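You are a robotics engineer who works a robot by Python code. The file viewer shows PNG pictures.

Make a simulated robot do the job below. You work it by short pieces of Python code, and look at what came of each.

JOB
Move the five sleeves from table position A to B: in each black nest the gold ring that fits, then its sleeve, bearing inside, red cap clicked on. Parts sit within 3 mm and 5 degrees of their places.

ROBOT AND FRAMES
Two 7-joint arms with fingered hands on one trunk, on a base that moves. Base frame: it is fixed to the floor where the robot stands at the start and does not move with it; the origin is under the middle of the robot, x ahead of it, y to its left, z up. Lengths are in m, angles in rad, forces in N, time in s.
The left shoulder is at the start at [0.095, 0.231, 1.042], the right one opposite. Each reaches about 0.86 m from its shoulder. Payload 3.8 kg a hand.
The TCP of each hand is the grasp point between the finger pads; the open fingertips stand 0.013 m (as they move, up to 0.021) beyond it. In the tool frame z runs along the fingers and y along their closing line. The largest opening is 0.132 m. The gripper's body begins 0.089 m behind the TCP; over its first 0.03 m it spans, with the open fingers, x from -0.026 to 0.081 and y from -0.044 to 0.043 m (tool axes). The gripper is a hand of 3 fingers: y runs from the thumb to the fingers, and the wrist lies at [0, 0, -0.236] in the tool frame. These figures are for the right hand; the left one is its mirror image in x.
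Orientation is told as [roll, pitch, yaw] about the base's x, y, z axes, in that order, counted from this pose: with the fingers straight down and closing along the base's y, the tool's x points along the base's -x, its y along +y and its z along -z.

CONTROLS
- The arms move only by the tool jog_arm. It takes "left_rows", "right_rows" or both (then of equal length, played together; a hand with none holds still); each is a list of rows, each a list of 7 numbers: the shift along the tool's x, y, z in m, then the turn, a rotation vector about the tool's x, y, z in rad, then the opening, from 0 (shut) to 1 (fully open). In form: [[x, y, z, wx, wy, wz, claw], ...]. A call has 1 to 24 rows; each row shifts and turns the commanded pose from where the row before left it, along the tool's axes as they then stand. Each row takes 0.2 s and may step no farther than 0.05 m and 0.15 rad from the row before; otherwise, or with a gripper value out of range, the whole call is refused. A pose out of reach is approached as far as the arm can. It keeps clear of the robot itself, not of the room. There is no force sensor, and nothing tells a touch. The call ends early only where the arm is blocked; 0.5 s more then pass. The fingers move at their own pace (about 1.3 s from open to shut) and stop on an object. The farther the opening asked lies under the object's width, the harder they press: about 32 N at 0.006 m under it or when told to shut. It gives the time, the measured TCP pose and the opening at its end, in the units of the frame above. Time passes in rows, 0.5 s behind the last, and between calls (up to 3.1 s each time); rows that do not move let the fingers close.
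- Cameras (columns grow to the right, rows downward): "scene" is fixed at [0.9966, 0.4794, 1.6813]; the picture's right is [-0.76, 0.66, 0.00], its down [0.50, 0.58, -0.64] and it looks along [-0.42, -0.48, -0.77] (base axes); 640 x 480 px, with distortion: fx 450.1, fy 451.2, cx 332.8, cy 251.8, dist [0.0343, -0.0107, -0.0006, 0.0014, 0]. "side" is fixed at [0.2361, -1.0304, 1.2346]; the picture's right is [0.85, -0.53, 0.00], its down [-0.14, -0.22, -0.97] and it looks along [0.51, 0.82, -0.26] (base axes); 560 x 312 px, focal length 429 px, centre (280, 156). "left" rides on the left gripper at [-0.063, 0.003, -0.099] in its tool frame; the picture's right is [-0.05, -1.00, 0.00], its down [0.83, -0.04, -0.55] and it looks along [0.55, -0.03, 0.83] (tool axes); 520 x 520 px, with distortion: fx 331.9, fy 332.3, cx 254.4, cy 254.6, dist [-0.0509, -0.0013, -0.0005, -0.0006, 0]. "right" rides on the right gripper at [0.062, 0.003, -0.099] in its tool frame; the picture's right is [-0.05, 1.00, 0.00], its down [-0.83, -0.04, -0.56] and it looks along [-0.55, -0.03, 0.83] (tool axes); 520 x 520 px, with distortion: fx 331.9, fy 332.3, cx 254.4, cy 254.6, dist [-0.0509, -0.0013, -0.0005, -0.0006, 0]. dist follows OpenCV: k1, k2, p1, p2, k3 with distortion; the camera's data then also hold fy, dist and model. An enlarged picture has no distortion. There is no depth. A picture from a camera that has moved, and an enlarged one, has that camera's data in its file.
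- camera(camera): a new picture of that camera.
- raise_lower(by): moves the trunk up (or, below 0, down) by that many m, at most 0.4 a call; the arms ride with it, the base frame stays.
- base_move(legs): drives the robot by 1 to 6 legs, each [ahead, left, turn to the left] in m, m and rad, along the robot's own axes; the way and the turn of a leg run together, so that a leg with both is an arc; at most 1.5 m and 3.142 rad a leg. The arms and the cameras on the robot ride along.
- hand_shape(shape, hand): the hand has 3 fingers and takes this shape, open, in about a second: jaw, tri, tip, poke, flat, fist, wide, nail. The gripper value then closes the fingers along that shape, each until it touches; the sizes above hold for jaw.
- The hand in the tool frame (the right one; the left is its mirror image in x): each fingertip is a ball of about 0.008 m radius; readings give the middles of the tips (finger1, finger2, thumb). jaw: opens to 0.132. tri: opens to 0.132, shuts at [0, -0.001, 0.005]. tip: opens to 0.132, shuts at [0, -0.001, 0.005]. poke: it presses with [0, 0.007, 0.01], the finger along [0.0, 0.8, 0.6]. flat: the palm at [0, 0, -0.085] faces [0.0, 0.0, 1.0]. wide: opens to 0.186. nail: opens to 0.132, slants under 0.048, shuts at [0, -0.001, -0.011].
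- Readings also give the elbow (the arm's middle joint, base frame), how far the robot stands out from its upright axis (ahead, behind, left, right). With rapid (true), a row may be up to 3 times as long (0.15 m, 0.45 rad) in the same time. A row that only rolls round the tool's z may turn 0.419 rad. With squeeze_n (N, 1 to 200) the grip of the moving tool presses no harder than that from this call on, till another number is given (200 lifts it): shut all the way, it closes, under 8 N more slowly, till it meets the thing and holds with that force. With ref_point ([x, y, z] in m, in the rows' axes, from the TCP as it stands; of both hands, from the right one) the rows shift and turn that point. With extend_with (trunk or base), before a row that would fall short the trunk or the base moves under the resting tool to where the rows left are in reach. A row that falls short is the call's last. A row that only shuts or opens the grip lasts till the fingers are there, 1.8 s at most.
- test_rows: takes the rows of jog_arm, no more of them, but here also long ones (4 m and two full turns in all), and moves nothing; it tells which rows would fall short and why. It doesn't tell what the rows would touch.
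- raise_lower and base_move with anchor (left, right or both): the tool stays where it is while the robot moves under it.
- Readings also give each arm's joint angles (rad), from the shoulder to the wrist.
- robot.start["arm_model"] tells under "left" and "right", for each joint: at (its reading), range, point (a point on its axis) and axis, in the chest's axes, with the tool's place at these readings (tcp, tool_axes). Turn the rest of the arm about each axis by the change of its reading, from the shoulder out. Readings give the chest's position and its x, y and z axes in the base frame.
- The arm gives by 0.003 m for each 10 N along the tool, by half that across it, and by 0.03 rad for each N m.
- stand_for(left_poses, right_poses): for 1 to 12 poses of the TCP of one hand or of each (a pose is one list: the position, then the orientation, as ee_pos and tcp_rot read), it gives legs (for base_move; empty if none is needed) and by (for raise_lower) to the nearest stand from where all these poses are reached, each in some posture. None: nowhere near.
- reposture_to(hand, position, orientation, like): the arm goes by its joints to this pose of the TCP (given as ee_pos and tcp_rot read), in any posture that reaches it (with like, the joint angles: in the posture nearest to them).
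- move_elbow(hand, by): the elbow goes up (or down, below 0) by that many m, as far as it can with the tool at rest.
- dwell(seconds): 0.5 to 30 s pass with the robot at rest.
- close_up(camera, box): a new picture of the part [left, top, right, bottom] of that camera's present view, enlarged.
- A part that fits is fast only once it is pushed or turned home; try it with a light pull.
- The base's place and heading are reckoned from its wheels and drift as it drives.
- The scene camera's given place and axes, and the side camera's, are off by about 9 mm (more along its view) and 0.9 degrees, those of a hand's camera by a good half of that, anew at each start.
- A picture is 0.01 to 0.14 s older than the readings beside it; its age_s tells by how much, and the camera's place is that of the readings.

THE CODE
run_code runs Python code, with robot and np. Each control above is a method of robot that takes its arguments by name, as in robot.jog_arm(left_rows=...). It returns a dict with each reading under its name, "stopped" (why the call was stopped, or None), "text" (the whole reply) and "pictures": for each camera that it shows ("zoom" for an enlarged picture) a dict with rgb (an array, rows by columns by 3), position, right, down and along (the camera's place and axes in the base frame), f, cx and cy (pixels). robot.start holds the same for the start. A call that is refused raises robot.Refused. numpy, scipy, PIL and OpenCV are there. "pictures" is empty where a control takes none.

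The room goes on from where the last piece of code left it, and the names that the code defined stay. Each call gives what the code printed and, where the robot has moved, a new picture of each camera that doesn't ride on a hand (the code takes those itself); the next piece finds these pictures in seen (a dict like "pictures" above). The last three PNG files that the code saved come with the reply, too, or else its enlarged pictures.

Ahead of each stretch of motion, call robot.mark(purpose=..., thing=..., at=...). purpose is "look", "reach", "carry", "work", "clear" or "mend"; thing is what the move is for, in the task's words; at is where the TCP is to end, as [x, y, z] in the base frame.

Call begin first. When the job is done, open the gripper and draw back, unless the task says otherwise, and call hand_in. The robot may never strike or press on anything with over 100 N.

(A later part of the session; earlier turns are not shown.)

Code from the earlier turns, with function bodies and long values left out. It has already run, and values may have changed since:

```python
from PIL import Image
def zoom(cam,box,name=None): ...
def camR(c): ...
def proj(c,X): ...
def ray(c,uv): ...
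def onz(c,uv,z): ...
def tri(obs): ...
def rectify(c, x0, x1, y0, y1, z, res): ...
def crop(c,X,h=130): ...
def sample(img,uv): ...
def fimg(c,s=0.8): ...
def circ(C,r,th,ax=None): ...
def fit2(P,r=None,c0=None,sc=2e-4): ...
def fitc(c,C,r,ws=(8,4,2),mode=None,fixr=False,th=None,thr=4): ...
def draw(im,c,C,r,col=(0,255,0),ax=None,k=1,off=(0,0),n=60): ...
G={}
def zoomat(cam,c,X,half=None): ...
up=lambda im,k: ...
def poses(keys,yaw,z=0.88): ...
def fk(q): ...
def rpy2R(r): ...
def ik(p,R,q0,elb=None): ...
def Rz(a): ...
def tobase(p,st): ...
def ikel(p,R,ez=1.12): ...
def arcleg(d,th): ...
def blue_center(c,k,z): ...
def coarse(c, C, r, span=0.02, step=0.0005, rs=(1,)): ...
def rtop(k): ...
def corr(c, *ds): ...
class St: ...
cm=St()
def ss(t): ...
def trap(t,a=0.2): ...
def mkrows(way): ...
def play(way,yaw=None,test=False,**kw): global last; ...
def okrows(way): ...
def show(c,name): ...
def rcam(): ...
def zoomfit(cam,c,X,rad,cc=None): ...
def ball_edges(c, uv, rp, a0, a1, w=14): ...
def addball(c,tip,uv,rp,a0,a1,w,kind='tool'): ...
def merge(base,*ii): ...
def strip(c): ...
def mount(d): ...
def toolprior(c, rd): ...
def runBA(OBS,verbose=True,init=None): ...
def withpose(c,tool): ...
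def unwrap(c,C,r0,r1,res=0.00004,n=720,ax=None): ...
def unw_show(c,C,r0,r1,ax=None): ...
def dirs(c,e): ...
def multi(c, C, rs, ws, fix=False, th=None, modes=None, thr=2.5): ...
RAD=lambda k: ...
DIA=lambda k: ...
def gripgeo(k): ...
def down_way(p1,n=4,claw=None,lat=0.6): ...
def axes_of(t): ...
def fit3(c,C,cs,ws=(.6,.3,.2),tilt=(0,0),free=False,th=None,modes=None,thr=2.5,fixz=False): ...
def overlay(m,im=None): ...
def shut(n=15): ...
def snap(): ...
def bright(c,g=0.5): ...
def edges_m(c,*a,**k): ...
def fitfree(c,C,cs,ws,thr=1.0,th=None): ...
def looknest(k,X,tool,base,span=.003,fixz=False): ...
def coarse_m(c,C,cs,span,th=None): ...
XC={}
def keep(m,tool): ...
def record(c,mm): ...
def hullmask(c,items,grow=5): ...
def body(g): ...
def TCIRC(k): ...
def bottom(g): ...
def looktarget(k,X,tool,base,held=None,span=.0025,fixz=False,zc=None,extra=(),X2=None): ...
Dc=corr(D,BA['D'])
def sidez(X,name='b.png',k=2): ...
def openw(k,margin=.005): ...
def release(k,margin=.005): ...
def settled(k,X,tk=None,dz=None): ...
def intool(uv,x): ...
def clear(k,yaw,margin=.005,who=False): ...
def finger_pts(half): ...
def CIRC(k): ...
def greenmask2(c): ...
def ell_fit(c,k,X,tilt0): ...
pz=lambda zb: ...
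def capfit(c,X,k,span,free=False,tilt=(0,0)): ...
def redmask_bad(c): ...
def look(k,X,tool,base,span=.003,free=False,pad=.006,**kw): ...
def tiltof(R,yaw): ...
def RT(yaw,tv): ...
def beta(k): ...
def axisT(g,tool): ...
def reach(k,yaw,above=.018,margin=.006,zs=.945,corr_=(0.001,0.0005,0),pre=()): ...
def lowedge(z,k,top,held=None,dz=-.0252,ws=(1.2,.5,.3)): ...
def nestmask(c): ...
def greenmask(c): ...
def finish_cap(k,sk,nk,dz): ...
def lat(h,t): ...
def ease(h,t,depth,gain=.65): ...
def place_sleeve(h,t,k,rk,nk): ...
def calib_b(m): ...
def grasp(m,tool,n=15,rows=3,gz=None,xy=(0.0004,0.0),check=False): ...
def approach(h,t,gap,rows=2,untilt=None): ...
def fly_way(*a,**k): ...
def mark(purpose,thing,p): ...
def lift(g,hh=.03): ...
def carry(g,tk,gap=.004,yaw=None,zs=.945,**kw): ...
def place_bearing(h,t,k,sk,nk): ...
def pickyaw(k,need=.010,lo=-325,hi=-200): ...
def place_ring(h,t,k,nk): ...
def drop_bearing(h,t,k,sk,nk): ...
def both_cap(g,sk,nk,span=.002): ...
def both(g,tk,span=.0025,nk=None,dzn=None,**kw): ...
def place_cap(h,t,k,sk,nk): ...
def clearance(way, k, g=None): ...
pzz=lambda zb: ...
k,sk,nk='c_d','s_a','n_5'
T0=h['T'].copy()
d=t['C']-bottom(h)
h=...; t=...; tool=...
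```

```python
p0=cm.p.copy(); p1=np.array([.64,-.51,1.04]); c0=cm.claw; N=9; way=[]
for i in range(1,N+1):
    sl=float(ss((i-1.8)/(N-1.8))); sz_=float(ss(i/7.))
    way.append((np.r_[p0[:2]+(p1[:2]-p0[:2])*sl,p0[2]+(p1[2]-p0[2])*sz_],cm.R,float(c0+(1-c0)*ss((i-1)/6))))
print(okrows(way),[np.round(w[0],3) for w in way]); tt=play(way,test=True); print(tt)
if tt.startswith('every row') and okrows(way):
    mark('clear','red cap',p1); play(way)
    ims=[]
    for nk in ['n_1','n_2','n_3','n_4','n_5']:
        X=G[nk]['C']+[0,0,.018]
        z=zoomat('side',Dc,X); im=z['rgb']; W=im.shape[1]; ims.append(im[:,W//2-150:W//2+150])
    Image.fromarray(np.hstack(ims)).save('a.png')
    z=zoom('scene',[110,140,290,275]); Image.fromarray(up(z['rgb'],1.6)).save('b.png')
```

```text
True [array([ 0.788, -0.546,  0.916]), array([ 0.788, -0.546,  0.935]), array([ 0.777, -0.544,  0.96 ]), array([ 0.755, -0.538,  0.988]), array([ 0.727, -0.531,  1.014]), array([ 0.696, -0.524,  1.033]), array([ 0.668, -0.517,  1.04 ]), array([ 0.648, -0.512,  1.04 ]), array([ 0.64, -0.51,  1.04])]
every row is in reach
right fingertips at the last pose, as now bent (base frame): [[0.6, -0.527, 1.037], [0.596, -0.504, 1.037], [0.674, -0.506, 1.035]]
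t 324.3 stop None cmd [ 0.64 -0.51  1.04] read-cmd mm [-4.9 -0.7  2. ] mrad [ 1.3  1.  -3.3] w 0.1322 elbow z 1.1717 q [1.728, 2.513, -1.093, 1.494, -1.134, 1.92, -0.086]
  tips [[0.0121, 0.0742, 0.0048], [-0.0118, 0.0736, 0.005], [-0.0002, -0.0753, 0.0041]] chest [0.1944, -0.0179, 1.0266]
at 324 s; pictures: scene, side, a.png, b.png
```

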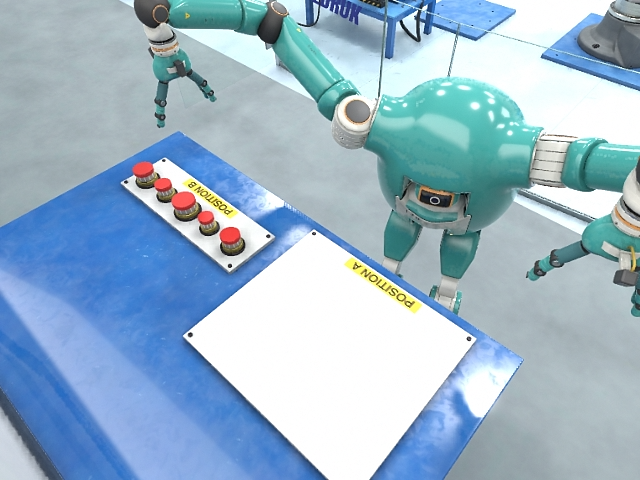

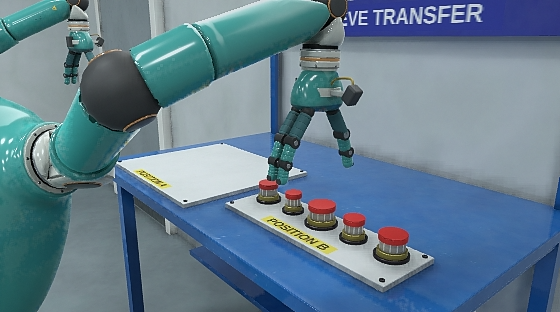

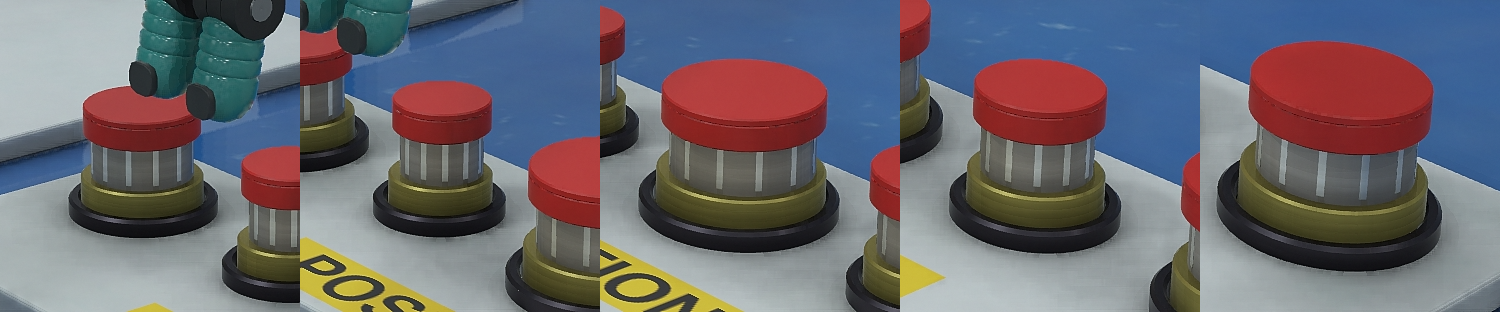

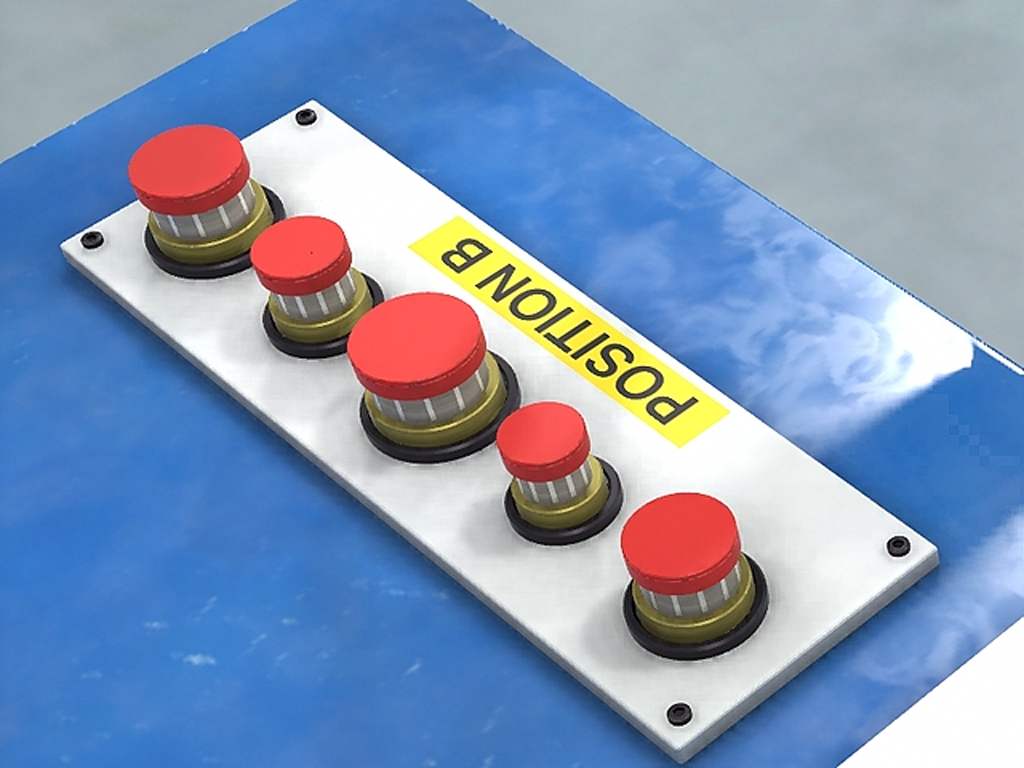

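Request:
hand_in()

```text
Handed in.
```

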